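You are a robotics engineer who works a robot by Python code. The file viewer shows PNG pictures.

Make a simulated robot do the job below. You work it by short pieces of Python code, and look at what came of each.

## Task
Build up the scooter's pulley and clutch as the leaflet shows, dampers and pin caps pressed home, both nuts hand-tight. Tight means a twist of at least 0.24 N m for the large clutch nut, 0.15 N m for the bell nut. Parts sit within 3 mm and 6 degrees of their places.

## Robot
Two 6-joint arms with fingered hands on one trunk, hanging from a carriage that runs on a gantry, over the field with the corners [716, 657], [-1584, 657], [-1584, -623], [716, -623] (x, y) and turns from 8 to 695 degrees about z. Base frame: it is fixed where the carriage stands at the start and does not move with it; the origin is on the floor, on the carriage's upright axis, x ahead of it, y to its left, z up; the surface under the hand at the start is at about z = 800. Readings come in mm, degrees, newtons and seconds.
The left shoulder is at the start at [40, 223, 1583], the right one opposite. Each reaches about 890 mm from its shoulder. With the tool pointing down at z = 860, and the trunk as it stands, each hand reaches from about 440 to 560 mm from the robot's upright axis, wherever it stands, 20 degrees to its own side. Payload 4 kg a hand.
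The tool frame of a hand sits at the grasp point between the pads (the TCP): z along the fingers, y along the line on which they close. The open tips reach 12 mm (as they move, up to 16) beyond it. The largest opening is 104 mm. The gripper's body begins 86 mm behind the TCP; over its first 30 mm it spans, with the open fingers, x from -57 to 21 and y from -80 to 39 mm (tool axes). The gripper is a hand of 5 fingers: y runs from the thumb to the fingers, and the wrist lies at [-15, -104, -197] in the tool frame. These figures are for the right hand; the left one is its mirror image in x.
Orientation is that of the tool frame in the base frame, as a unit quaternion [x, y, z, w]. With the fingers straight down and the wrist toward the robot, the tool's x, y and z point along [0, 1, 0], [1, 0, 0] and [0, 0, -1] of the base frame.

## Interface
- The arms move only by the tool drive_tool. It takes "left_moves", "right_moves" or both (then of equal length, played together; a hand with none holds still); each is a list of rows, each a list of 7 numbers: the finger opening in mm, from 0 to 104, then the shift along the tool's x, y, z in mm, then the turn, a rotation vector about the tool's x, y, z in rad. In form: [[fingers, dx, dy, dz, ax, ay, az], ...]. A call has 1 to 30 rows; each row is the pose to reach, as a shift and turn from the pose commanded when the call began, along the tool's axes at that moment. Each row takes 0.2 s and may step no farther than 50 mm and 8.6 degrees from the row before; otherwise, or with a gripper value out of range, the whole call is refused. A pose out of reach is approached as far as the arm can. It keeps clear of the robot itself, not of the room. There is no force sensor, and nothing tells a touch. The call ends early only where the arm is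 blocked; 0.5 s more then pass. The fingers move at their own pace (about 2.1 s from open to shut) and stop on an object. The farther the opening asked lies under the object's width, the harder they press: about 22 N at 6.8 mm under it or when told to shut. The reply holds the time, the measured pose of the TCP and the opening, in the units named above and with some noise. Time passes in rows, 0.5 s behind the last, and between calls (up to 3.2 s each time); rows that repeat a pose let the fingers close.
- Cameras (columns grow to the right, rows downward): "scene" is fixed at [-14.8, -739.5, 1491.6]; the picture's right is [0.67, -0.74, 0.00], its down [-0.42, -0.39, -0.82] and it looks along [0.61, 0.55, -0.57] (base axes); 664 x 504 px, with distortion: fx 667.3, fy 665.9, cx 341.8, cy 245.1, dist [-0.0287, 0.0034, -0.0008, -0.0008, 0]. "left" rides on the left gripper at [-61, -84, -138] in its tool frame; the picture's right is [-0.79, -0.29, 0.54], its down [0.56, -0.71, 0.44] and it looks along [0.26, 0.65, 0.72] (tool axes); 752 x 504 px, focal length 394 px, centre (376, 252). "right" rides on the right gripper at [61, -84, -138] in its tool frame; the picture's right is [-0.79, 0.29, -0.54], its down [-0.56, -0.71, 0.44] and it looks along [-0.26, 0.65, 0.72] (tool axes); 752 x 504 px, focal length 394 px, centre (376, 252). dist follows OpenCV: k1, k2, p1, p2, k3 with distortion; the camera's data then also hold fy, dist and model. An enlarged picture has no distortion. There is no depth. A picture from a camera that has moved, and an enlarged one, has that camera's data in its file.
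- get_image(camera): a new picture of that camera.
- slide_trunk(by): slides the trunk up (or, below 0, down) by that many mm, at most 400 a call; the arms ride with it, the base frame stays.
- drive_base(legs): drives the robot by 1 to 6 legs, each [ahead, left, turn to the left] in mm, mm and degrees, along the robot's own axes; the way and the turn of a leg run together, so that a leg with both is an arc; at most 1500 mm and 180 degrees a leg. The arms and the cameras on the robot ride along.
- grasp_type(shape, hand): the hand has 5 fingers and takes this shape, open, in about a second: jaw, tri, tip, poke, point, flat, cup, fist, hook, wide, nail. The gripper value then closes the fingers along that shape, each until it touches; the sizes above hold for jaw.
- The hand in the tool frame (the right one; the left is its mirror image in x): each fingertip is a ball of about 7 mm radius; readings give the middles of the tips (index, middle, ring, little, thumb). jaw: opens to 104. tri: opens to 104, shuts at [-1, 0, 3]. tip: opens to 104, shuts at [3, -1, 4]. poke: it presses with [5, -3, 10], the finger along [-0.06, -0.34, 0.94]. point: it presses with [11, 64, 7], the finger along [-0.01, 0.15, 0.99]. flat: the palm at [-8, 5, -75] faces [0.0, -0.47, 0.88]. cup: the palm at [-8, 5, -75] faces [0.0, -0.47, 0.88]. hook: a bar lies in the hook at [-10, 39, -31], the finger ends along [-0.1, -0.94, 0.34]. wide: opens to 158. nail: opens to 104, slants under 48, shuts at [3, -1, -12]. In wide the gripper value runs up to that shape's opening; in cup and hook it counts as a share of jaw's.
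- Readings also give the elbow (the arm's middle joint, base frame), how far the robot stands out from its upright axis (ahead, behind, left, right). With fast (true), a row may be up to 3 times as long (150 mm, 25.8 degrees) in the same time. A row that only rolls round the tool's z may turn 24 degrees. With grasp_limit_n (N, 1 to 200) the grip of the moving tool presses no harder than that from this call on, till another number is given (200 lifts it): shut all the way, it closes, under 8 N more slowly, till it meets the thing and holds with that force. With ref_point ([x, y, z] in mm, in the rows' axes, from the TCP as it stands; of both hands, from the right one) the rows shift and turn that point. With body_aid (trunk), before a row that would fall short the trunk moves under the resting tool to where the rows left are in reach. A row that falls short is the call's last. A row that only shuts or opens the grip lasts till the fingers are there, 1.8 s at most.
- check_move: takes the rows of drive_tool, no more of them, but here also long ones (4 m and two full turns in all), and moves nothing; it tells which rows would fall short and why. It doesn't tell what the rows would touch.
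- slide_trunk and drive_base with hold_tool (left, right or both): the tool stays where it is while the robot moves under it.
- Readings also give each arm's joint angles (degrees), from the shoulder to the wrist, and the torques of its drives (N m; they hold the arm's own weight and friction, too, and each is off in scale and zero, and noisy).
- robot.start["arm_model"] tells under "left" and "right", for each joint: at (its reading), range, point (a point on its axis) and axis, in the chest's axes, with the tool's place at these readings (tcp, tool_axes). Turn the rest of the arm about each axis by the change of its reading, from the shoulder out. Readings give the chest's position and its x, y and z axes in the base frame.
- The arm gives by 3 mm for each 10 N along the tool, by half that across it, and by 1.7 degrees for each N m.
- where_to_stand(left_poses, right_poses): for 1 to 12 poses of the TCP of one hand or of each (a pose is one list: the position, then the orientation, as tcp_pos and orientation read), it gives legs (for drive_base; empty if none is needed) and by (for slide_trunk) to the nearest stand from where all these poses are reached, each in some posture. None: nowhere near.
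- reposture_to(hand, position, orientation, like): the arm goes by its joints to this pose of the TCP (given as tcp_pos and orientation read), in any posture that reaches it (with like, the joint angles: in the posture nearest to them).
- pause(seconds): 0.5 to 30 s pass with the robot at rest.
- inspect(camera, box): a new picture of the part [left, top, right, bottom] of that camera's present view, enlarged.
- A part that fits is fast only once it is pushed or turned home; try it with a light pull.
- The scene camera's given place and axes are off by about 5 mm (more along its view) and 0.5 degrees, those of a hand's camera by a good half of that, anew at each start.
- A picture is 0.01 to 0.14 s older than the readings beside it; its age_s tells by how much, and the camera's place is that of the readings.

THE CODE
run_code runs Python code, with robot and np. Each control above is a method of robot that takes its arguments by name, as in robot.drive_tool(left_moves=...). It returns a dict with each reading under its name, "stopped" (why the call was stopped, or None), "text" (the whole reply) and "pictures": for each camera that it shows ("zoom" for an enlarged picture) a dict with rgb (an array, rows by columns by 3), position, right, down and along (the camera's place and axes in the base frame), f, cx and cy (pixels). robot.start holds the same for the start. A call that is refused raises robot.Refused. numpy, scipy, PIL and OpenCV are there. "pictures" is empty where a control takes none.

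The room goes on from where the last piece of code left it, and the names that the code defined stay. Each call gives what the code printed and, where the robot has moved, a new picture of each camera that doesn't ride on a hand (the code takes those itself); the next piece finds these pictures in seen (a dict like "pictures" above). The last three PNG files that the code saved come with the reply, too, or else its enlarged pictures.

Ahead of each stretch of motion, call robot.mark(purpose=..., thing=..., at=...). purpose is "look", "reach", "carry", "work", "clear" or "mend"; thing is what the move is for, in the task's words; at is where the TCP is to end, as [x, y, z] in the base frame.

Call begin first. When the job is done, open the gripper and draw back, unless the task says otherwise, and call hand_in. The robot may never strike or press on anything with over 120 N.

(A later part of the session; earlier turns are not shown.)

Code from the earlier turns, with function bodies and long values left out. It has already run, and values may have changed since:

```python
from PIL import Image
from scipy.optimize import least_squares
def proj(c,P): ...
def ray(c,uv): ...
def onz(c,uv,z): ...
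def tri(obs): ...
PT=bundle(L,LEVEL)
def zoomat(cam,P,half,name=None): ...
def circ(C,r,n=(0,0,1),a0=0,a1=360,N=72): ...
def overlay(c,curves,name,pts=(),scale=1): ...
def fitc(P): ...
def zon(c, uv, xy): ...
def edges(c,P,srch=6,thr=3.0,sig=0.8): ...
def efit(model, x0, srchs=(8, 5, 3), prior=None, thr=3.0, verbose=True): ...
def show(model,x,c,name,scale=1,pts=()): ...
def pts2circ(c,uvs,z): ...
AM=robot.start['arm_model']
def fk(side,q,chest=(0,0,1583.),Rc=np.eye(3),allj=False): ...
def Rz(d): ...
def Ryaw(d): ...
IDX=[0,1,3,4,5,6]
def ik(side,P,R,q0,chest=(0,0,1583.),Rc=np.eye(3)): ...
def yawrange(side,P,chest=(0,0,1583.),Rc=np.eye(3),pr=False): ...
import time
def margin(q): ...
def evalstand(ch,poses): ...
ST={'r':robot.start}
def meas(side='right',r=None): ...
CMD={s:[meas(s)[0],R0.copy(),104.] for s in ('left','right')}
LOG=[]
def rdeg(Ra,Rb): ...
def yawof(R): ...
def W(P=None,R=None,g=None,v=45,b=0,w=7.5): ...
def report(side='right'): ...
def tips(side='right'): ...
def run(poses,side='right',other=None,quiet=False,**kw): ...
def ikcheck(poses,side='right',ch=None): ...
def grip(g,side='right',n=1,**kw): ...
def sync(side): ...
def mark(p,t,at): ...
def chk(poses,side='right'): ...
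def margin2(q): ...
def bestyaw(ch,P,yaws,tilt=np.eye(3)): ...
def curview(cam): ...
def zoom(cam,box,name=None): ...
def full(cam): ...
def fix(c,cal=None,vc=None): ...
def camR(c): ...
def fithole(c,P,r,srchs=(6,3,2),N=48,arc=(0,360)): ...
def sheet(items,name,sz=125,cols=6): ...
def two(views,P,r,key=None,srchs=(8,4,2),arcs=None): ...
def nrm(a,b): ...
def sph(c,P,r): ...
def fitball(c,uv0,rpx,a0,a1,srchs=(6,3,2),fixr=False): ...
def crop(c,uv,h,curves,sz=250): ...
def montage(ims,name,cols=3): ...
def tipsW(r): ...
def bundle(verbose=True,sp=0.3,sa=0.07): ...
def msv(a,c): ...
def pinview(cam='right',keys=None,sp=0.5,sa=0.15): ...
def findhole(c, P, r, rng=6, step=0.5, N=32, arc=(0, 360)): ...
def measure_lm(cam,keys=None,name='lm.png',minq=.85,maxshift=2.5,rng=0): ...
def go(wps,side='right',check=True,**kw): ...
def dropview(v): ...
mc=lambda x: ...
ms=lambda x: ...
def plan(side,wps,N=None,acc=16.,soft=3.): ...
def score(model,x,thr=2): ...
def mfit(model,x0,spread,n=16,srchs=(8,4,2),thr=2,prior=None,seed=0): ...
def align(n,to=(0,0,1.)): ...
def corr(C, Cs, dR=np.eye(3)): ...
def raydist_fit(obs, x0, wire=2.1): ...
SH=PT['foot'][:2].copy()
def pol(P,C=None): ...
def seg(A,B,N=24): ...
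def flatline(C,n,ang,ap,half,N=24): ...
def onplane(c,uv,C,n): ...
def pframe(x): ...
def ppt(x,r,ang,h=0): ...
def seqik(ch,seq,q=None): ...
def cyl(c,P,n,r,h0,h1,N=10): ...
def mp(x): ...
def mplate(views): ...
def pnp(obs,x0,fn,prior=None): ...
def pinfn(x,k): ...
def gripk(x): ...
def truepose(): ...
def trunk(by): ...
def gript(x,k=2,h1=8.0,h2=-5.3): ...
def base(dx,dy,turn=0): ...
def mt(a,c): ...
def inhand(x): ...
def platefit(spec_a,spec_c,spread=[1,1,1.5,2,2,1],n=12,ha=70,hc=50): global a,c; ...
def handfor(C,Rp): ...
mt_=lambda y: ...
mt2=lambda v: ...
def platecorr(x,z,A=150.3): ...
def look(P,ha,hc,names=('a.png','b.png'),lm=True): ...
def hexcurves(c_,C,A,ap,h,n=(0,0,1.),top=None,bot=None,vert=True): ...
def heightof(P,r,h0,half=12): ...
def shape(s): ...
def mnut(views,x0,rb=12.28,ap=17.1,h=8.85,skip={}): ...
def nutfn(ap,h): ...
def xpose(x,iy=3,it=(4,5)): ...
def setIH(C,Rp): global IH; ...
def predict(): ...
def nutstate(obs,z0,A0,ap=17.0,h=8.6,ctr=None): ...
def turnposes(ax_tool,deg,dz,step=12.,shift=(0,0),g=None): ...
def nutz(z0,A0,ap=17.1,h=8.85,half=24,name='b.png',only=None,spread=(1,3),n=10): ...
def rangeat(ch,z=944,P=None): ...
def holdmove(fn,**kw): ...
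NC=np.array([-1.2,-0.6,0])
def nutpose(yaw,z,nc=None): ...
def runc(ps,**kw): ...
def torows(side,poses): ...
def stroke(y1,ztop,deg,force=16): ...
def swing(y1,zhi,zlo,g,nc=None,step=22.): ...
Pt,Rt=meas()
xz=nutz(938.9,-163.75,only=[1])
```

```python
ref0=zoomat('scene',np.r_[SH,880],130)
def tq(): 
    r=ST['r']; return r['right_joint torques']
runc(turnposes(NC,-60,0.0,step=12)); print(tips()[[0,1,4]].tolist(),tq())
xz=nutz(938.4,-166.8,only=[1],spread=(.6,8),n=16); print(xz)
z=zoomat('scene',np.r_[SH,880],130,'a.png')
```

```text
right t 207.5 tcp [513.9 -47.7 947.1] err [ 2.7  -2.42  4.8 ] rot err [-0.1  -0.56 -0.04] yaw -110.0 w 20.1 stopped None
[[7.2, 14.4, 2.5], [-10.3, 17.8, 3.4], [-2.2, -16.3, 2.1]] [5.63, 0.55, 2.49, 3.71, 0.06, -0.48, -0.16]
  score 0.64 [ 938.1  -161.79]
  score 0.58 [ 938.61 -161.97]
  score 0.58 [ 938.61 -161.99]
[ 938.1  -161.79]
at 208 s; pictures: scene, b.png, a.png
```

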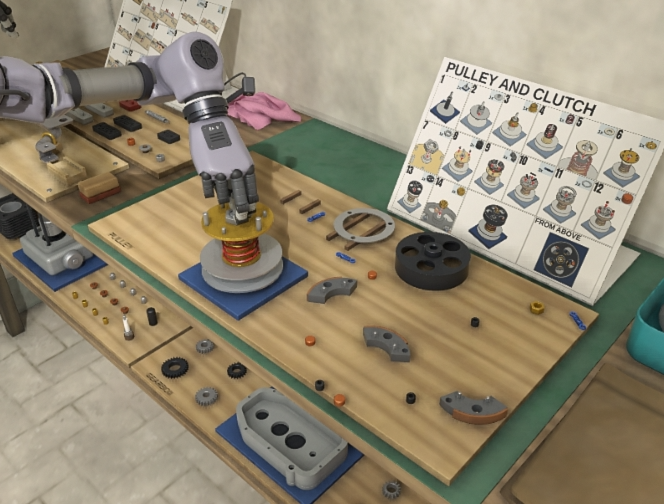

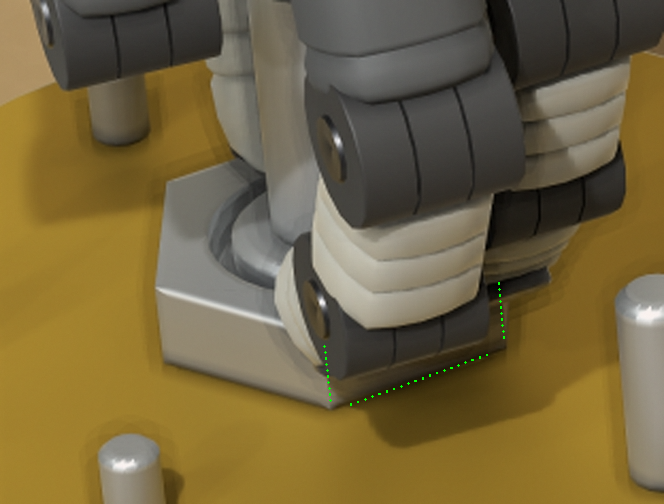

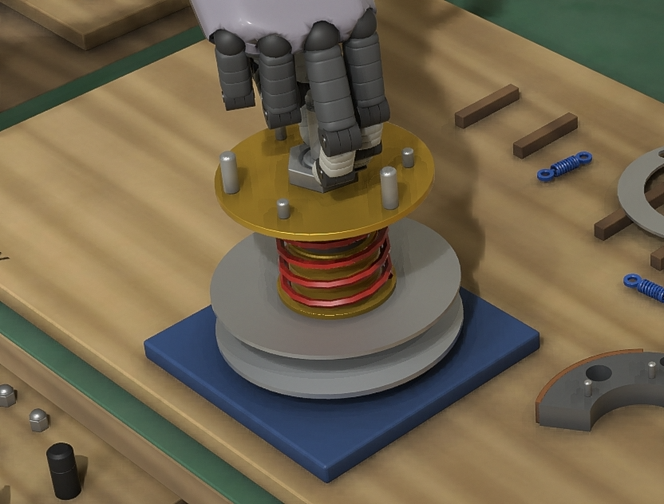

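```python
mark('work','large clutch nut',np.r_[SH,941])
grip(31,quiet=True); report()
ps=[]
for yw,zz,gg in ((-110,949,35),(-110,956,39),(-102,959,41),(-86,959,41),(-68,959,41),(-53,959,41),(-46,959,41),(-45,955,41),(-45,949,41),(-45,944,41),(-45,941.6,41),(-45,941.0,41)):
    P,R=nutpose(yw,zz); ps.append((P,R,gg))
runc(ps)
grip(0,grasp_limit_n=17); print(tips()[[0,1,4]].tolist(),tq())
xz=nutz(938.4,-161.8,only=[1],spread=(.6,4),n=10,name='a.png'); print(xz)
runc(turnposes(NC,-15,0.0,step=7)); print(tips()[[0,1,4]].tolist(),tq())
xz=nutz(938.4,-168,only=[1],spread=(.6,8),n=16); print(xz)
```

```text
right t 208.8 tcp [512.4 -49.7 947.4] err [ 1.2  -4.42  5.1 ] rot err [-0.17 -0.32 -0.28] yaw -110.3 w 32.0 stopped None
right t 211.4 tcp [512.3 -45.9 942.2] err [ 0.75 -2.01  1.2 ] rot err [ 0.26 -0.02  0.03] yaw -45.0 w 41.5 stopped None
right t 212.1 tcp [512.2 -45.7 942.5] err [ 0.65 -1.81  1.5 ] rot err [ 0.26 -0.02  0.03] yaw -45.0 w 31.1 stopped None
[[7.5, 22.2, 3.5], [-9.5, 22.0, 4.1], [-0.1, -25.1, 2.6]] [4.21, 1.78, 2.0, 6.19, -0.74, 0.38, -0.04]
  score 0.72 [ 938.1  -164.75]
  score 0.67 [ 938.69 -163.  ]
  score 0.67 [ 938.65 -162.99]
[ 938.1  -164.75]
right t 213.5 tcp [512.4 -45.6 942.3] err [ 0.78 -1.37  1.3 ] rot err [ 0.09 -0.33  0.27] yaw -59.7 w 26.9 stopped None
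[[6.9, 19.6, 3.9], [-10.1, 22.0, 3.7], [-0.4, -23.1, 2.8]] [5.8, 0.81, 2.36, 6.14, -0.83, 0.28, 0.06]
  score 0.71 [ 938.64 -177.27]
  score 0.52 [ 938.15 -175.53]
  score 0.41 [ 938.23 -163.47]
[ 938.64 -177.27]
at 214 s; pictures: scene, a.png, b.png
```

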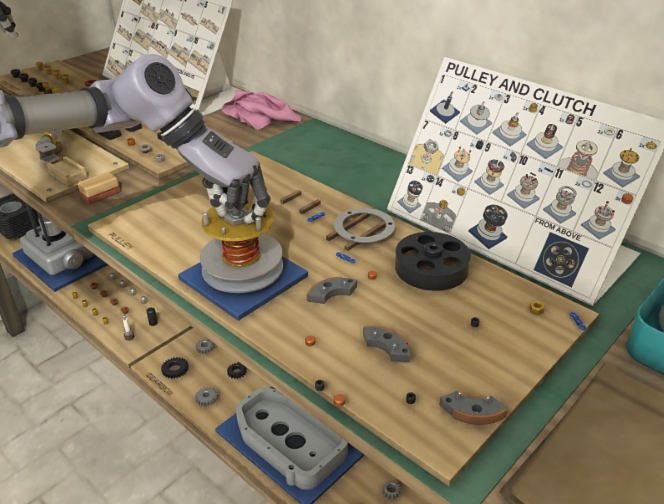

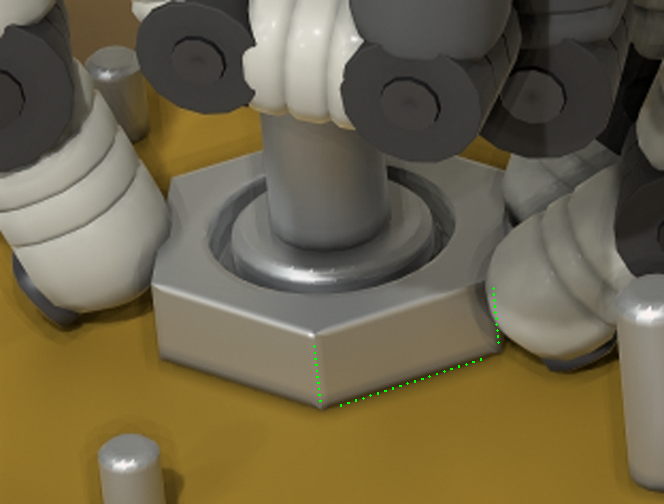

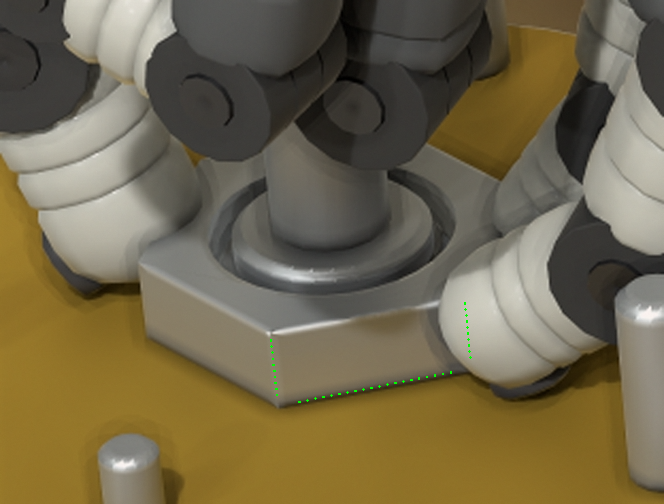

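```python
runc(turnposes(NC,-30,0.0,step=8)); print(tips()[[0,1,4]].tolist(),tq())
xz=nutz(938.5,-200,only=[1,2],spread=(.4,10),n=16); print(xz)
z=zoomat('scene',np.r_[SH,880],130,'a.png')
```

```text
right t 215.2 tcp [513.7 -45.9 944.2] err [ 2.22 -0.99  3.2 ] rot err [0.   0.   0.11] yaw -89.9 w 29.5 stopped None
[[6.9, 19.6, 3.9], [-10.1, 19.2, 3.1], [1.5, -24.0, 2.7]] [5.86, 0.22, 1.92, 4.75, -0.21, -0.17, -0.01]
  score 0.46 [ 938.17 -207.73]
  score 0.41 [ 938.64 -202.38]
  score 0.37 [ 938.36 -200.43]
[ 938.17 -207.73]
at 215 s; pictures: scene, b.png, a.png
```

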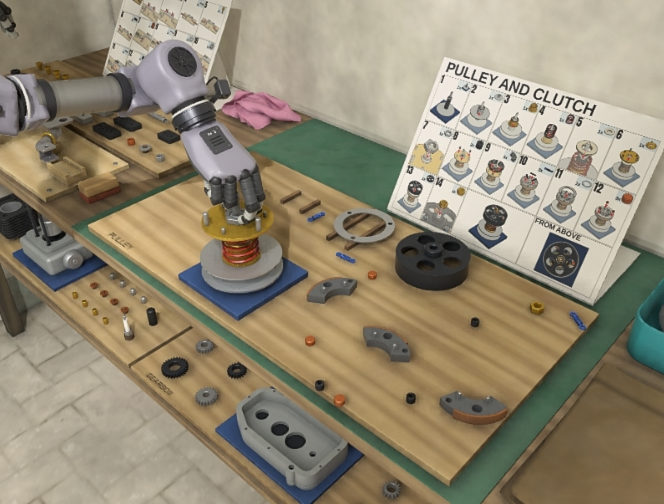

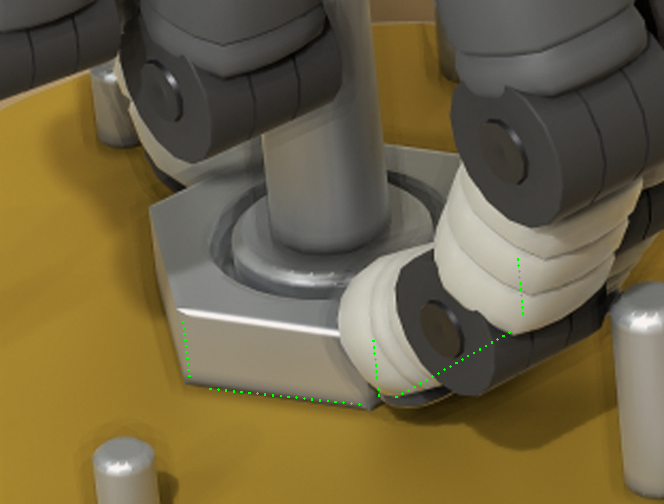

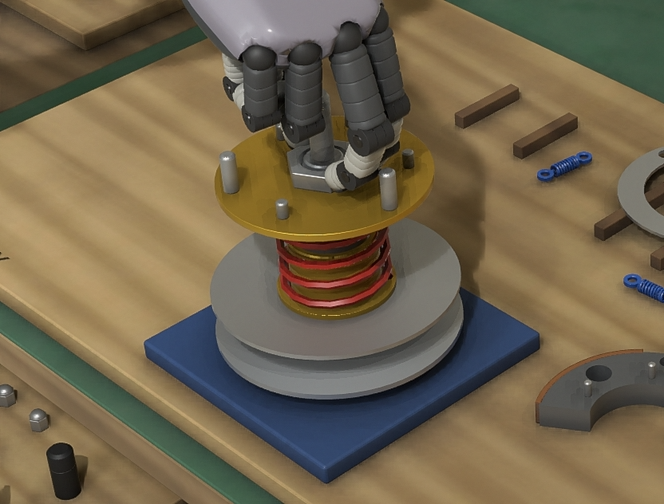

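```python
for r in LOG[-9:]:
    P,R=meas('right',r); print(r['clock'],P,round(yawof(R),1),r['right_joint angles'],r['right_joint torques'],r['chest position'],r['right_grip_width'])
za=zoomat('right',np.r_[SH,936],45,'a.png')
zb=zoomat('scene',np.r_[SH,935],55,'b.png')
```

```text
201.6 [508.9 -45.  942.7] 129.8 [19.3, 15.9, 0.0, 62.2, 41.2, -109.3, -134.4] [12.92, 5.36, 2.53, 5.71, -0.34, -0.37, -0.07] [120.7, 302.6, 1539.2] 41.3
202.7 [508.6 -45.3 942.4] 129.8 [19.3, 15.9, 0.0, 62.2, 41.1, -109.3, -134.4] [12.58, 5.27, 1.85, 5.75, -0.1, -0.47, -0.04] [120.6, 302.5, 1539.2] 28.7
205.9 [512.  -42.7 941.4] -50.1 [-10.4, 0.1, 0.0, 89.5, -32.6, -57.7, 62.8] [5.22, 4.02, 1.97, 7.6, -2.03, 0.04, -0.08] [122.2, 302.7, 1538.3] 26.2
207.5 [513.9 -47.7 947.1] -110.0 [6.2, -3.6, 0.0, 72.3, -38.0, -92.6, 114.0] [5.63, 0.55, 2.49, 3.71, 0.06, -0.48, -0.16] [121.4, 302.0, 1539.0] 20.1
208.8 [512.4 -49.7 947.4] -110.3 [6.2, -3.4, 0.0, 72.5, -37.7, -92.9, 114.0] [6.96, -1.48, 1.81, 4.62, 0.69, 0.74, -0.13] [120.9, 301.6, 1539.0] 32.0
211.4 [512.3 -45.9 942.2] -45.0 [-11.2, 1.2, 0.0, 90.4, -29.7, -55.5, 57.5] [4.38, 1.06, 2.1, 6.62, -0.97, 0.57, -0.02] [120.9, 302.2, 1539.0] 41.5
212.1 [512.2 -45.7 942.5] -45.0 [-11.3, 1.2, 0.0, 90.5, -29.6, -55.5, 57.4] [4.21, 1.78, 2.0, 6.19, -0.74, 0.38, -0.04] [121.0, 302.1, 1539.0] 31.1
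213.5 [512.4 -45.6 942.3] -59.7 [-8.4, -1.3, 0.0, 87.0, -36.9, -62.7, 72.2] [5.8, 0.81, 2.36, 6.14, -0.83, 0.28, 0.06] [121.3, 301.6, 1538.7] 26.9
215.2 [513.7 -45.9 944.2] -89.9 [0.2, -3.8, 0.0, 78.2, -41.4, -81.2, 97.6] [5.86, 0.22, 1.92, 4.75, -0.21, -0.17, -0.01] [121.6, 301.4, 1538.7] 29.5
at 215 s; pictures: a.png, b.png
```

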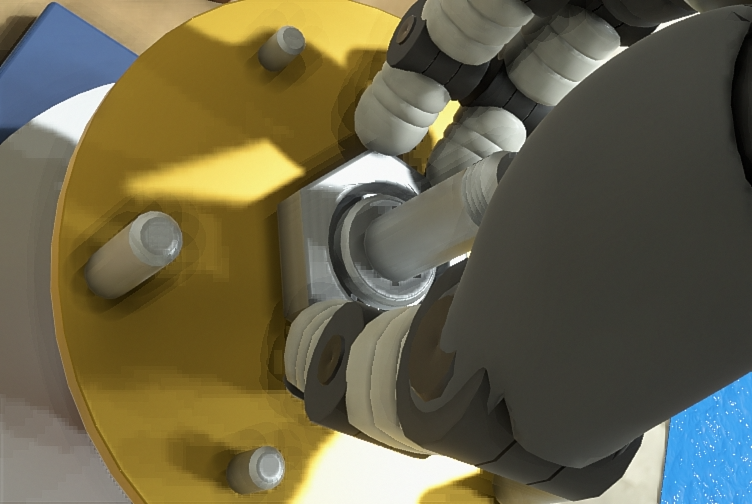

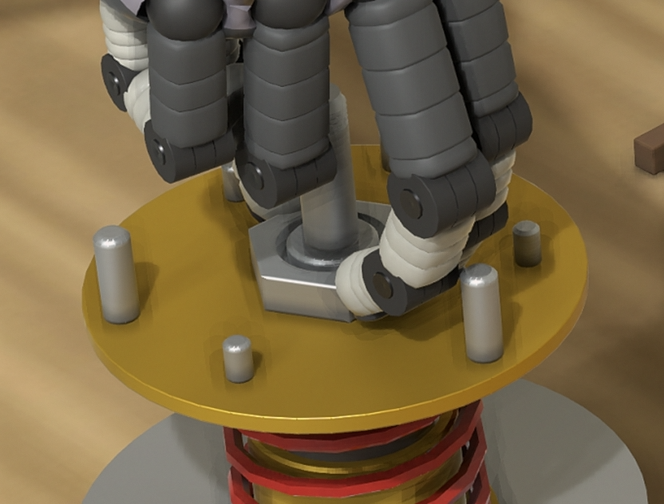

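```python
grip(32,quiet=True)
ps=[]
for yw,zz,gg in ((-90,947,32),(-90,955,33),(-83,960,37),(-66,960,41),(-44,959,41),(-22,959,41),(0,959,41),(22,959,41),(44,959,41),(66,959,41),(82,959,41),(89,959,41),(89,954,41),(89,948,41),(89,943.5,41),(89,941.6,41),(89,941.2,41)):
    P,R=nutpose(yw,zz); ps.append((P,R,gg))
runc(ps)
grip(0,grasp_limit_n=20); print(tips()[[0,1,4]].tolist(),tq())
runc(turnposes(NC,-45,0.0,step=10)); print(tips()[[0,1,4]].tolist(),tq())
xz=nutz(938.3,-185,only=[1],spread=(.4,12),n=16); print(xz)
za=zoomat('right',np.r_[SH,936],45,'a.png')
```

```text
right t 219.4 tcp [509.  -44.4 942.3] err [-0.09 -0.71  1.1 ] rot err [ 0.46  0.11 -0.15] yaw 88.9 w 41.1 stopped None
right t 220.5 tcp [509.2 -44.1 942.4] err [ 0.11 -0.41  1.2 ] rot err [ 0.23  0.11 -0.03] yaw 89.0 w 30.3 stopped None
[[6.8, 21.4, 3.4], [-9.6, 21.5, 2.9], [-0.4, -22.9, 2.6]] [9.32, 7.75, 2.14, 6.01, -0.06, 0.32, -0.13]
right t 222.4 tcp [513.8 -46.7 946. ] err [ 3.92 -3.67  4.8 ] rot err [-0.12 -0.57  0.72] yaw 44.7 w 24.7 stopped None
[[7.0, 17.4, 2.3], [-9.5, 17.2, 2.4], [1.3, -15.7, 0.9]] [3.05, 4.31, 2.21, 3.83, 0.31, 0.05, 0.11]
  score 0.84 [ 938.3  -174.73]
  score 0.84 [ 937.83 -174.71]
  score 0.80 [ 938.3  -174.49]
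[ 938.3  -174.73]
at 222 s; pictures: scene, b.png, a.png
```

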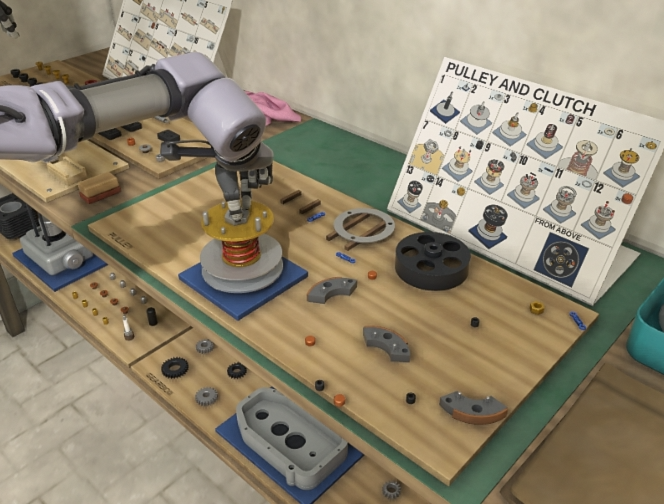

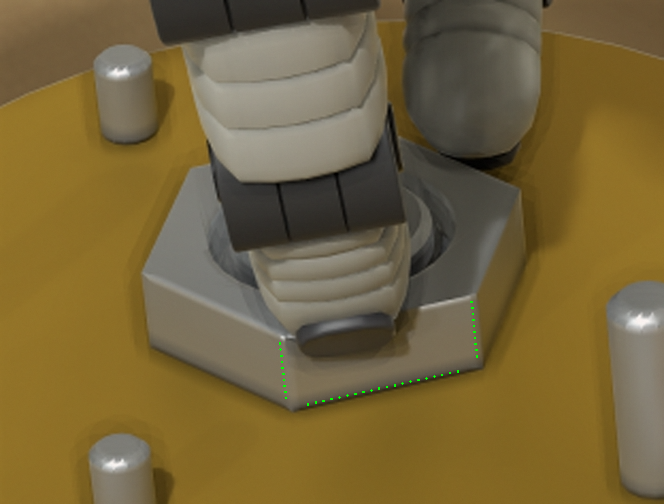

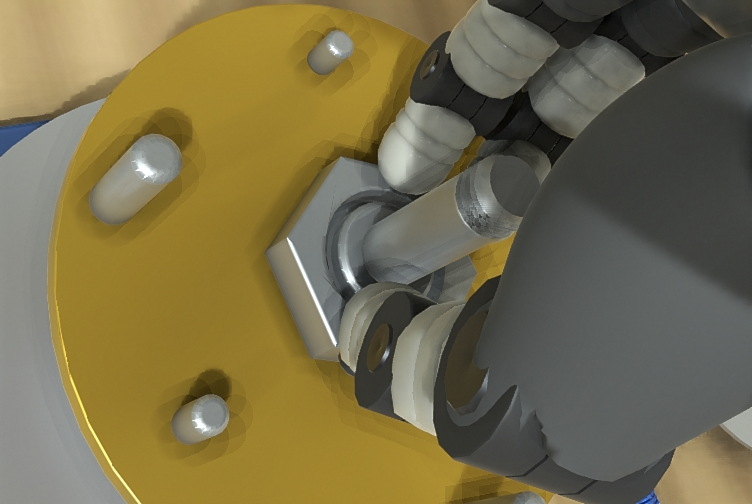

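```python
grip(32,quiet=True); report()
ps=[]
for yw,zz,gg in ((44,949,32),(44,956,33),(38,960,37),(22,960,41),(8,959,41),(4,959,41),(4,954,41),(4,948,41),(4,943.5,41),(4,941,41),(4,939.8,41)):
    P,R=nutpose(yw,zz); ps.append((P,R,gg))
runc(ps)
xz=nutz(938.3,-174.7,only=[1],spread=(.4,3),n=8); print(xz)
grip(0,grasp_limit_n=20); print(tips()[[0,1,4]].tolist(),tq())
runc(turnposes(NC,-12,0.0,step=5)); print(tips()[[0,1,4]].tolist(),tq())
xz=nutz(938.3,-180,only=[1],spread=(.4,6),n=16); print(xz)
za=zoomat('right',np.r_[SH,936],45,'a.png')
```

```text
right t 223.7 tcp [511.3 -45.4 942.8] err [ 1.42 -2.37  1.6 ] rot err [ 0.11 -0.04 -0.31] yaw 43.7 w 34.8 stopped None
right t 226.4 tcp [510.7 -43.2 941. ] err [-0.09 -0.13  1.2 ] rot err [ 0.25 -0.07 -0.27] yaw 3.7 w 40.9 stopped None
  score 0.80 [ 938.52 -173.  ]
  score 0.79 [ 938.06 -172.94]
  score 0.79 [ 938.52 -174.26]
[ 938.52 -173.  ]
right t 227.1 tcp [512.3 -45.5 941.7] err [ 1.51 -2.43  1.9 ] rot err [ 0.25 -0.07 -0.27] yaw 3.7 w 31.0 stopped None
[[6.3, 21.1, 3.7], [-9.3, 21.9, 4.7], [-0.4, -26.9, 2.3]] [3.52, 4.35, 2.2, 5.29, -0.66, 0.55, -0.06]
right t 228.6 tcp [511.1 -43.8 941.7] err [ 0.06 -0.59  1.9 ] rot err [ 0.16 -0.01  0.46] yaw -7.5 w 25.1 stopped None
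[[7.4, 19.0, 3.9], [-10.6, 18.9, 3.7], [-3.1, -23.1, 2.6]] [3.46, 3.24, 2.04, 5.88, -0.48, 0.65, 0.09]
  score 0.85 [ 938.53 -174.69]
  score 0.85 [ 938.52 -174.62]
  score 0.84 [ 938.06 -174.58]
[ 938.53 -174.69]
at 229 s; pictures: scene, b.png, a.png
```

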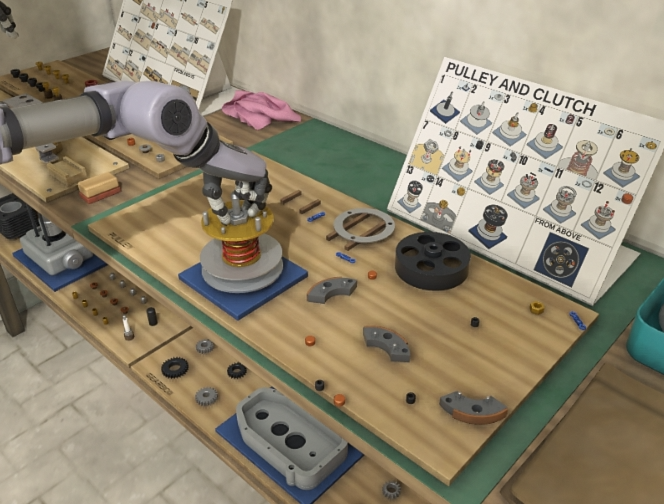

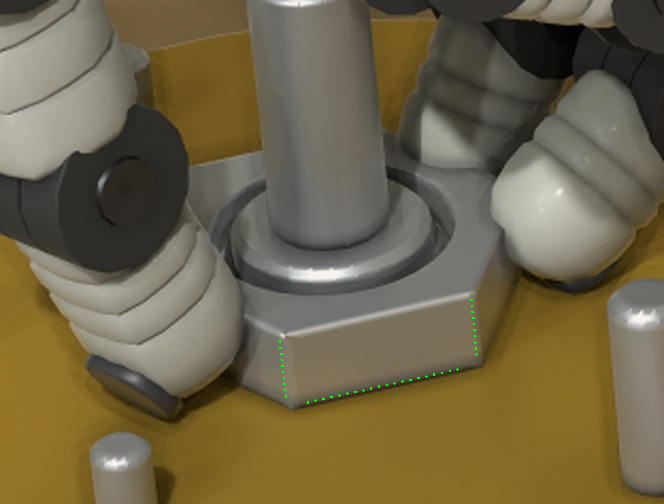

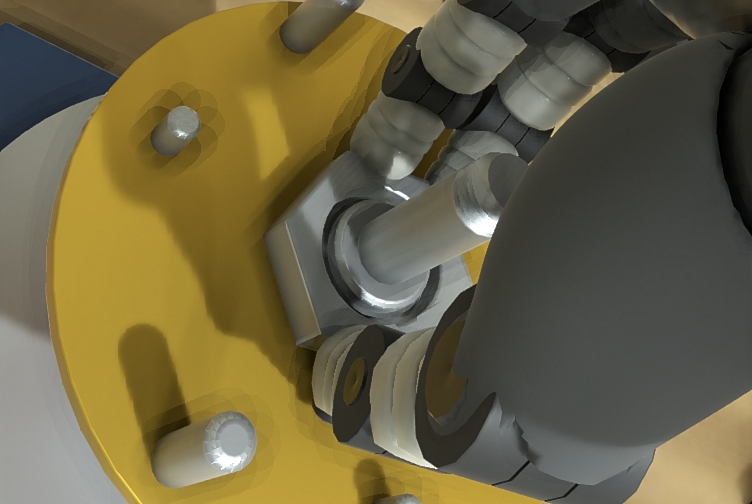

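```python
runc(turnposes(NC,-10,0.0,step=4)); print(tips()[[0,1,4]].tolist(),tq())
xz=nutz(938.3,-178,only=[1],spread=(.4,6),n=16); print(xz)
z=zoomat('scene',np.r_[SH,880],130,'a.png')
```

```text
right t 230.0 tcp [510.1 -44.7 940.6] err [-1.12 -1.35  0.8 ] rot err [ 0.39 -0.14  0.59] yaw -17.4 w 24.7 stopped None
[[7.4, 19.0, 3.9], [-10.1, 17.3, 2.8], [-4.7, -21.9, 2.3]] [3.94, 1.4, 1.9, 6.4, -0.12, 0.78, 0.43]
  score 0.83 [ 938.07 -175.9 ]
  score 0.83 [ 938.53 -176.09]
  score 0.82 [ 938.07 -175.92]
[ 938.07 -175.9 ]
at 230 s; pictures: scene, b.png, a.png
```

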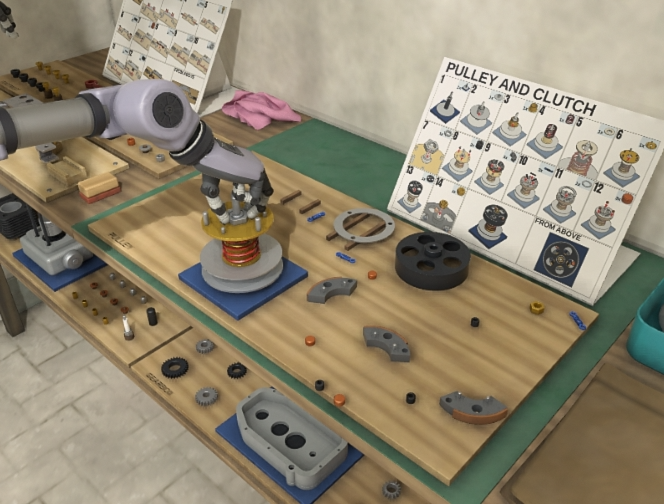

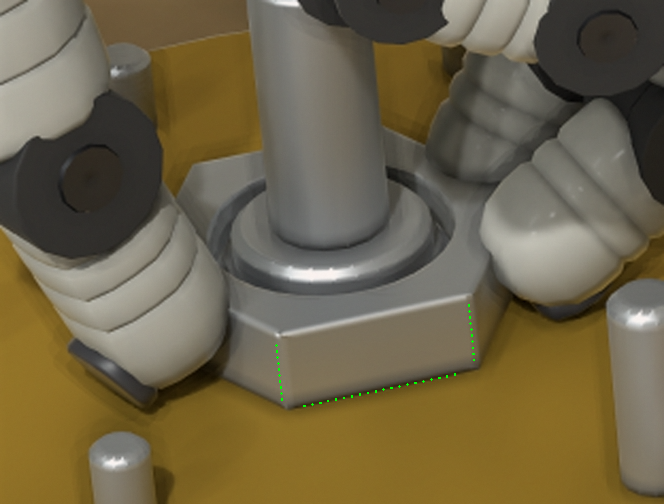

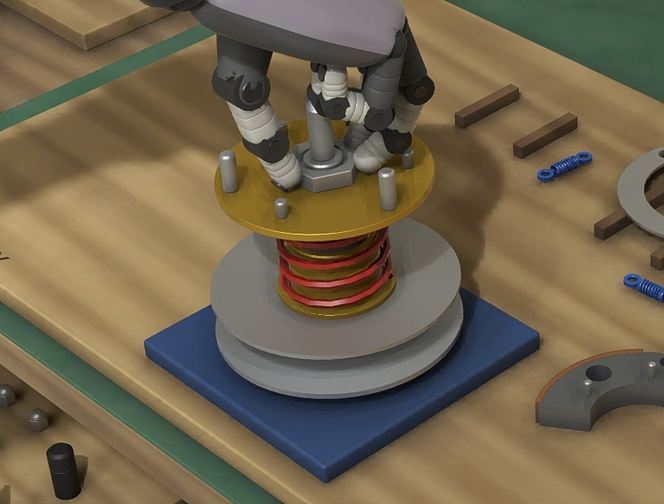

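```python
z=zoom('scene',[395,130,520,225],'a.png')
z=zoom('scene',[505,150,630,245],'b.png')
z=zoom('scene',[520,225,610,293],'c.png')
```

```text
at 230 s; pictures: a.png, b.png, c.png
```

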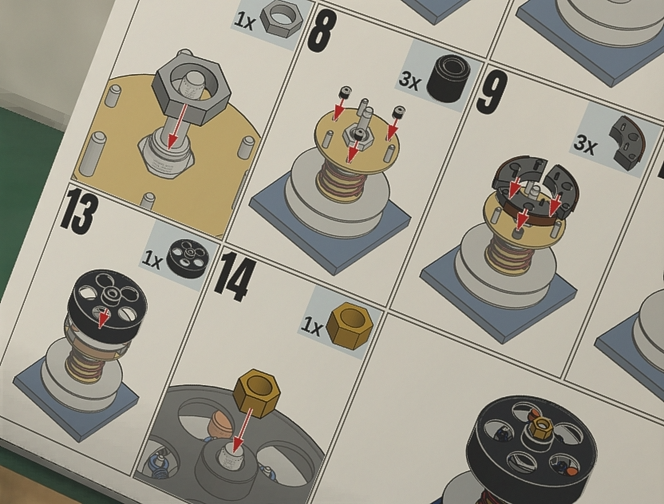

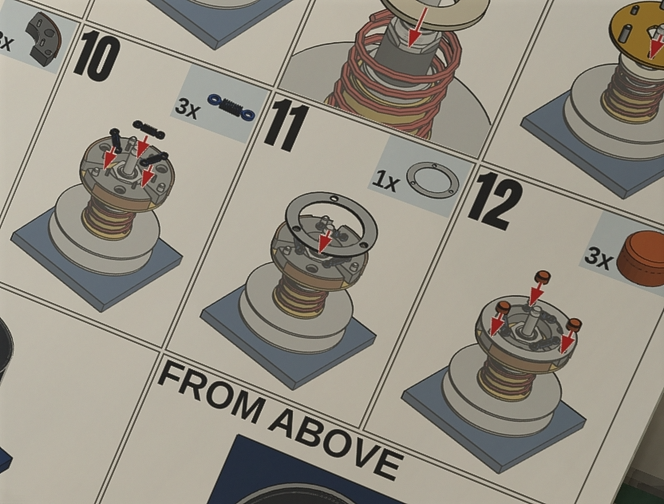

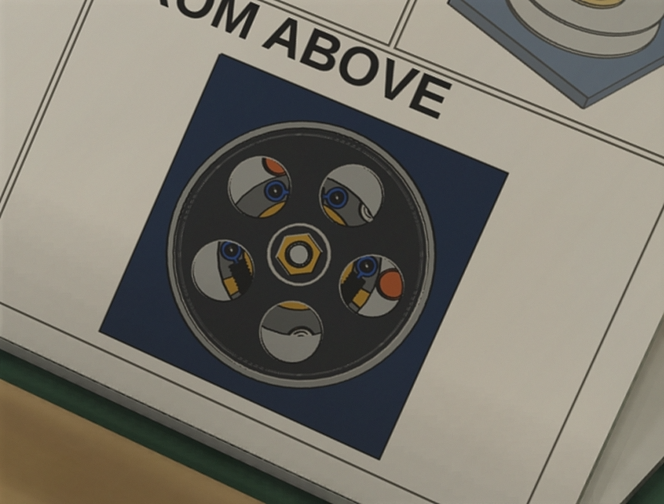

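```python
zs1=zoomat('scene',np.array([578,-175,822.]),42,'a.png')
zs2=zoomat('scene',np.array([548,-315,822.]),42,'b.png')
zs3=zoomat('scene',np.array([525,-480,822.]),42,'c.png')
```

```text
at 230 s; pictures: a.png, b.png, c.png
```

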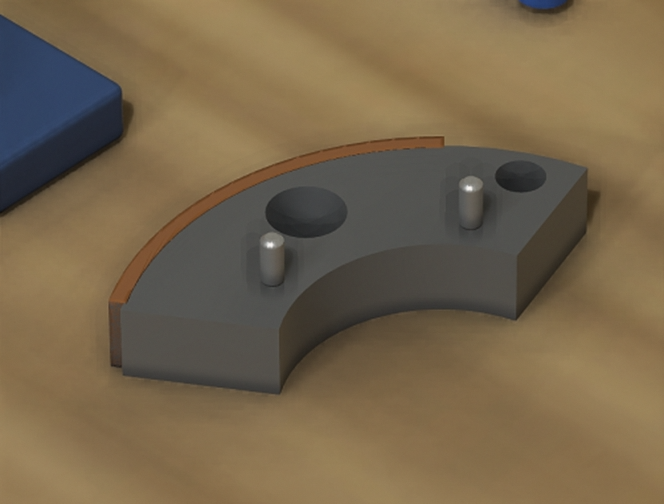

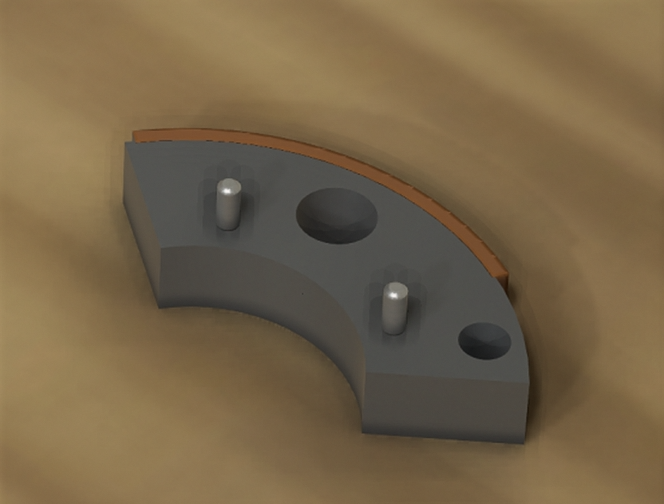

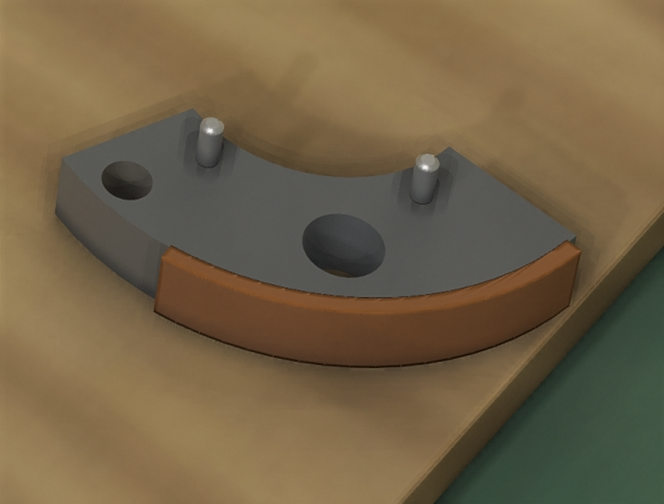

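```python
ZT=827.55
# keys: piv,big,p1(base near pivot),p2,ci0,co0 (corners at pivot end), ci1,co1, p1top,p2top
OB=[(zs1,dict(piv=(520.5,176),big=(306.5,212),ci0=(516,254),co0=(588,168),ci1=(280,317),co1=(124,304),p1t=(471,183),p2t=(271.5,239.5),p1=(470,223),p2=(273,279.5))),
    (zs2,dict(piv=(484.5,341),big=(337,215.5),ci0=(367,372),co0=(528,382),ci1=(161,248),co1=(125,142),p1t=(396,289),p2t=(229,185.5),p1=(394,327),p2=(229,223))),
    (zs3,dict(piv=(127,180.5),big=(343.5,245.5),ci0=(192,109),co0=(63,157),ci1=(449,147),co1=(575,238),p1t=(211.5,123),p2t=(427.5,161),p1=(209,162),p2=(423,198)))]
def P2(r,a): return np.array([r*np.cos(np.radians(a)),r*np.sin(np.radians(a)),0.])
def shp(g):
    return dict(piv=P2(47,0),big=P2(g[0],g[1]),ci0=P2(g[2],g[4]),co0=P2(g[3],g[4]),ci1=P2(g[2],g[5]),co1=P2(g[3],g[5]),p1=P2(g[6],g[7]),p2=P2(g[6],g[8]),p1t=P2(g[6],g[7])+[0,0,g[9]],p2t=P2(g[6],g[8])+[0,0,g[9]])
def res(x):
    S=shp(x[9:]); o=[]
    for i,(c_,d) in enumerate(OB):
        for k,uv in d.items(): o.append(proj(fix(c_),np.array([x[3*i],x[3*i+1],ZT])+Rz(x[3*i+2])@S[k])-uv)
    return np.concatenate(o)
s=least_squares(res,[570,-210,25,510,-325,-35,555,-460,165,42,49,27,54,-10,95,33,10,75,8]); print(np.round(s.x,2),np.abs(s.fun).max())
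SG=s.x[9:]; SHOE={i+1:s.x[3*i:3*i+3] for i in range(3)}
S=shp(SG); print(np.linalg.norm(S['p1']-S['p2']), np.linalg.norm(S['p2']-Rz(120)@S['p1']))
print(AM['right']['range'])
```

```text
[ 567.03 -209.51   25.46  508.74 -319.34  -41.77  555.65 -458.29  168.33   41.79   49.09   27.02   53.2   -11.06   95.51   32.85    8.01   74.27
    8.43] 8.458244113090245
35.9112284529074 29.69756591145697
[[-66.0, 170.0], [-23.0, 147.0], [0.0, 0.0], [2.0, 144.0], [-164.0, 164.0], [-115.0, 115.0], [-172.0, 172.0]]
at 230 s; pictures: none, as the robot has not moved
```

```python
def m3(q):
    rg=np.array(AM['right']['range'])[IDX]; qq=q[IDX]
    return min((qq-rg[:,0]).min(),(rg[:,1]-qq).min(),q[1]+3,q[3]-18,abs(q[5])-4)
def evalst(ch,hd,poses,pr=False):
    q=np.array([-10,10,0,80,0,-40,0.]); o=[]
    for P,R in poses:
        q,e=ik('right',np.array(P,float),R,q,np.array(ch,float),Rz(hd)); o.append(round(m3(q)) if e<.5 else -round(e)-1)
        if pr: print(np.round(P),round(yawof(R)),np.round(q),o[-1])
    return o
pins={k:np.r_[SH,0]+P2(42,b) for k,b in (('a',84.2),('b',204.2),('c',324.2))}
poses=[(pins['a']+[0,0,941],Ryaw(25)),(pins['a']+[0,0,995],Ryaw(25)),(pins['b']+[0,0,941],Ryaw(-25)),(pins['c']+[0,0,941],Ryaw(10)),(PT['dm3'],Ryaw(-20)),(PT['dm2'],Ryaw(-20)),(PT['dm1'],Ryaw(-20))]
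t0=time.time(); out=[]
for hd in (0,20,40):
  for bx in (80,140,200,260):
    for by in (0,60,120,180,240):
      for bz in (1400,1470):
        o=evalst((bx,by,bz),hd,poses); out.append((min(o),hd,bx,by,bz,o))
out.sort(key=lambda a:-a[0])
for a in out[:14]: print(a)
print([a for a in out if a[1]==0][:5]); print(time.time()-t0)
```

```text
(-1, 0, 140, 240, 1400, [8, 9, -1, 19, 20, 22, 10])
(-2, 0, 200, 240, 1400, [9, 0, -2, 14, 11, 12, 32])
(-4, 40, 80, 60, 1470, [12, 13, -1, 24, 8, 3, -4])
(-5, 20, 80, 180, 1400, [14, 6, 10, 19, 7, -5, 10])
(-6, 20, 80, 120, 1470, [4, 4, -6, 14, 19, 7, 17])
(-7, 0, 200, 240, 1470, [8, 9, 0, 18, 8, 14, -7])
(-7, 20, 80, 240, 1400, [16, -7, 14, 21, 4, -2, -3])
(-9, 0, 260, 240, 1470, [9, 5, 0, 20, -9, 7, 22])
(-9, 20, 80, 120, 1400, [4, 4, -9, 18, 12, 13, 29])
(-11, 20, 140, 180, 1400, [8, -7, 2, 13, -6, -11, 5])
(-12, 20, 140, 120, 1470, [-2, -3, -12, 10, 16, 0, 5])
(-12, 40, 80, 0, 1470, [-1, -2, -12, 11, 12, 11, 19])
(-12, 40, 140, 60, 1470, [1, 0, -12, 15, 4, -3, 9])
(-13, 20, 80, 180, 1470, [18, 17, 8, 28, 9, 1, -13])
[(-1, 0, 140, 240, 1400, [8, 9, -1, 19, 20, 22, 10]), (-2, 0, 200, 240, 1400, [9, 0, -2, 14, 11, 12, 32]), (-7, 0, 200, 240, 1470, [8, 9, 0, 18, 8, 14, -7]), (-9, 0, 260, 240, 1470, [9, 5, 0, 20, -9, 7, 22]), (-14, 0, 140, 180, 1470, [-7, -9, -14, 2, 20, 19, -10])]
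48.12327790260315
at 230 s; pictures: none, as the robot has not moved
```

```python
hz_s=zoomat('scene',np.r_[SH,968],62,'a.png')
hz_r=full('right'); Image.fromarray(hz_r['rgb']).save('b.png')
hz_l=full('left'); Image.fromarray(hz_l['rgb']).save('c.png')
print(meas(), tips())
```

```text
(array([510.1, -44.7, 940.6]), array([[ 0.3 ,  0.95,  0.  ],
       [ 0.95, -0.3 ,  0.01],
       [ 0.01,  0.  , -1.  ]])) [[  7.4  19.    3.9]
 [-10.1  17.3   2.8]
 [-27.5  -3.2 -65.3]
 [-43.5  -6.8 -69.6]
 [ -4.7 -21.9   2.3]]
at 230 s; pictures: a.png, b.png, c.png
```

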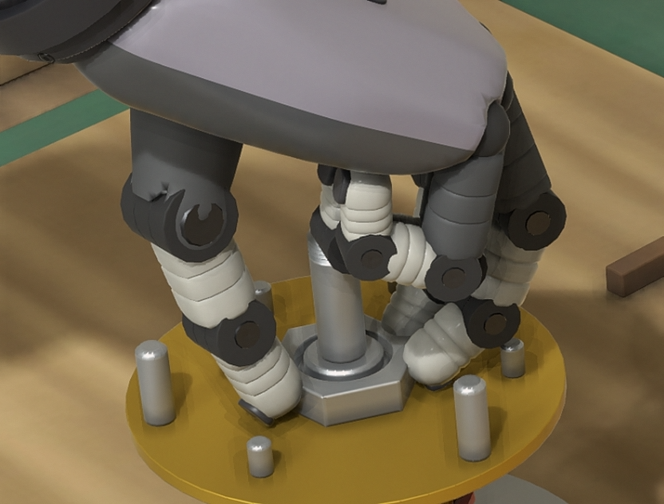

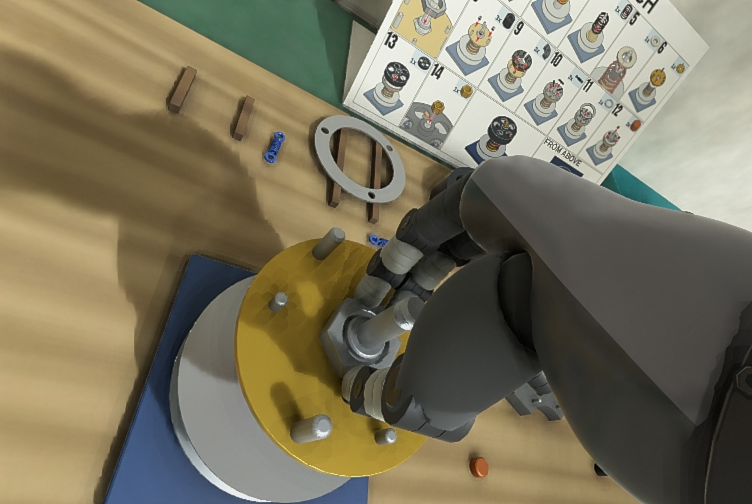

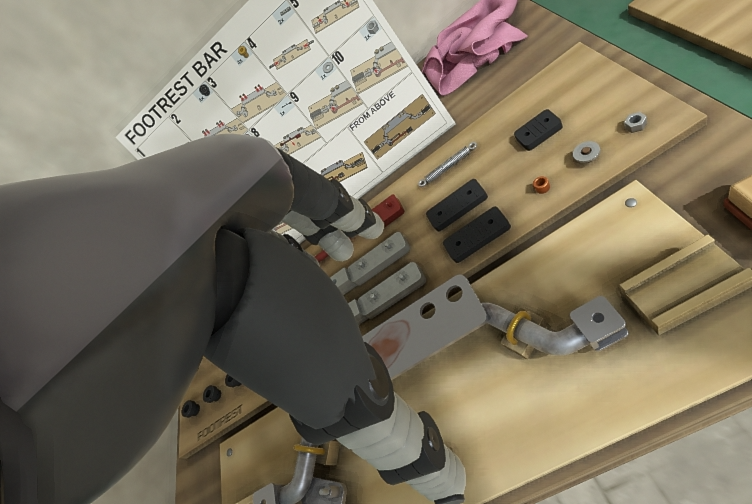

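```python
def ontool(c,uv,xt,P=None,R=None):
    if P is None: P,R=meas()
    cc=fix(c); o=R.T@(cc['position']-P); d=R.T@ray(cc,uv); return o+d*(xt-o[0])/d[0]
for nm,uv,xt in (('thIP',(250,333),-14),('thMCP',(203,226),-16),('midDIP',(497,325),-17.5),('midPIP',(538,222),-18),('litDIP',(372,259),-52),('litPIP',(456,278),-55),('thnail',(252,410),-8),('thball',(277,385),-4.7),('midball',(430,358),-10)):
    print(nm,ontool(hz_s,uv,xt))
zz=zoom('scene',[0,70,130,170],'a.png')
```

```text
thIP [-14.   -28.01 -20.95]
thMCP [-16.   -37.06 -54.94]
midDIP [-17.5   34.9   -5.28]
midPIP [-18.    47.65 -31.77]
litDIP [-52.    -9.28 -56.59]
litPIP [-55.     9.96 -47.08]
thnail [ -8.   -27.81   5.05]
thball [ -4.7  -19.57   2.23]
midball [-10.    19.26   3.77]
at 230 s; pictures: a.png
```

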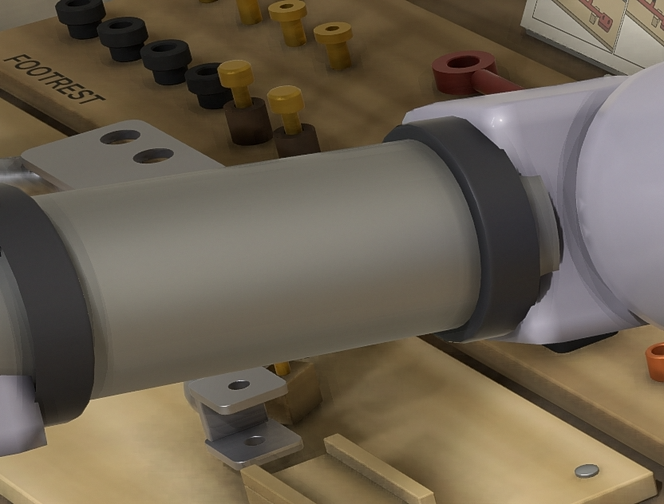

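```python
print(tri([(fix(hz_l),(455,293)),(fix(zz),(120,136))]),tri([(fix(hz_l),(455,293)),(fix(zz),(153,155))]),tri([(fix(hz_l),(598,318)),(fix(zz),(238,384))]))
def bestpick(ch,P,yaws,hd=0):
    return max((evalst(ch,hd,[(P,Ryaw(y))])[0],y) for y in yaws)
place=[(pins['a']+[0,0,941],Ryaw(25)),(pins['a']+[0,0,995],Ryaw(25)),(pins['b']+[0,0,941],Ryaw(-20)),(pins['c']+[0,0,941],Ryaw(10))]
for bx in (140,170,200):
  for by in (255,280,303):
    for bz in (1440,1470):
        ch=(bx,by,bz); print(ch,evalst(ch,0,place),[bestpick(ch,PT[k],(-40,-20,0)) for k in ('dm1','dm2','dm3')])
```

```text
(array([513.82, 630.15, 945.23]), [13.04645458027539, 13.046454580275375]) (array([524.05, 632.6 , 931.56]), [11.141349746469603, 11.141349746469736]) (array([490.77, 552.97, 855.87]), [0.010726178743028152, 0.010726178743074582])
(140, 255, 1440) [12, 14, 6, 21] [(-22, -40), (31, 0), (28, -40)]
(140, 255, 1470) [11, 13, 6, 19] [(-40, -40), (20, -20), (24, -40)]
(140, 280, 1440) [18, 15, 13, 26] [(-34, -40), (22, -20), (25, -40)]
(140, 280, 1470) [17, 20, 12, 24] [(-52, -40), (19, -20), (21, -40)]
(140, 303, 1440) [24, 16, 20, 31] [(-46, -40), (24, -20), (23, -40)]
(140, 303, 1470) [22, 20, 18, 29] [(-64, -40), (15, -40), (19, 0)]
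(170, 255, 1440) [13, 10, 6, 22] [(-6, -40), (29, 0), (25, -40)]
(170, 255, 1470) [11, 14, 6, 20] [(-24, -40), (21, 0), (21, -40)]
(170, 280, 1440) [20, 11, 14, 26] [(-18, -40), (23, 0), (23, -40)]
(170, 280, 1470) [18, 16, 13, 26] [(-36, -40), (19, -20), (19, -40)]
(170, 303, 1440) [21, 12, 20, 27] [(-30, -40), (21, -20), (20, -40)]
(170, 303, 1470) [24, 17, 19, 31] [(-48, -40), (15, -40), (16, 0)]
(200, 255, 1440) [13, 7, 7, 21] [(17, -40), (25, 0), (23, -40)]
(200, 255, 1470) [12, 12, 6, 21] [(-9, -40), (27, 0), (18, -40)]
(200, 280, 1440) [16, 7, 15, 22] [(-3, -40), (29, 0), (19, -40)]
(200, 280, 1470) [19, 12, 14, 28] [(-21, -40), (17, -20), (16, -40)]
(200, 303, 1440) [17, 9, 18, 24] [(-15, -40), (18, -20), (17, -40)]
(200, 303, 1470) [23, 13, 20, 29] [(-33, -40), (20, -20), (13, 0)]
at 230 s; pictures: none, as the robot has not moved
```

```python
mark('clear','large clutch nut',np.r_[SH,1000])
grip(36,quiet=True)
ch0=np.array(ST['r']['chest position']); CH=np.array([205,255,1440.]); dch=CH-ch0
hov=PT['dm2']+[0,0,55]
P0=CMD['right'][0]
pre=hov-dch; print(pre)
wps=[W(np.r_[P0[:2],1003],Ryaw(-17),36,b=18),W(np.r_[P0[0]-15,P0[1]-90,1008],Ryaw(-14),32,b=40),W(pre,Ryaw(-5),28)]
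print(chk(plan('right',wps)))
mark('reach','damper',PT['dm2'])
go(wps)
base(dch[0],dch[1]); trunk(dch[2])
za,zb=look(PT['dm2'],45,45)
print(truepose()[0], ST['r']['left_tcp_pos'])
```

```text
[ 401.57 -359.88  977.61]
every row is in reach
right t 234.6 tcp [ 401.3 -359.9  977.3] err [-0.27 -0.02 -0.31] rot err [ 0.24 -0.09 -0.27] yaw -5.3 w 28.0 stopped None
base [204.0, 255.6, 0.1] [202.9, 256.0, 1539.4] None
right t 236.1 tcp [ 485.2 -407.1  975.9] err [0. 0. 0.] rot err [ 0.24 -0.09 -0.27] yaw -5.3 w 28.0 stopped None
[204.5, 254.6, 1440.1] None
right t 237.8 tcp [ 484.9 -408.2  878.3] err [-0.3 -1.1  0.9] rot err [ 0.24 -0.09 -0.27] yaw -5.3 w 28.0 stopped None
view r115 6 [ 0.75 -0.14  0.35  0.   -0.01 -0.03] rms 0.022903946246953823
[ 485.65 -408.34  878.65] [544.4, 595.5, 970.0]
at 238 s; pictures: scene, a.png, b.png
```

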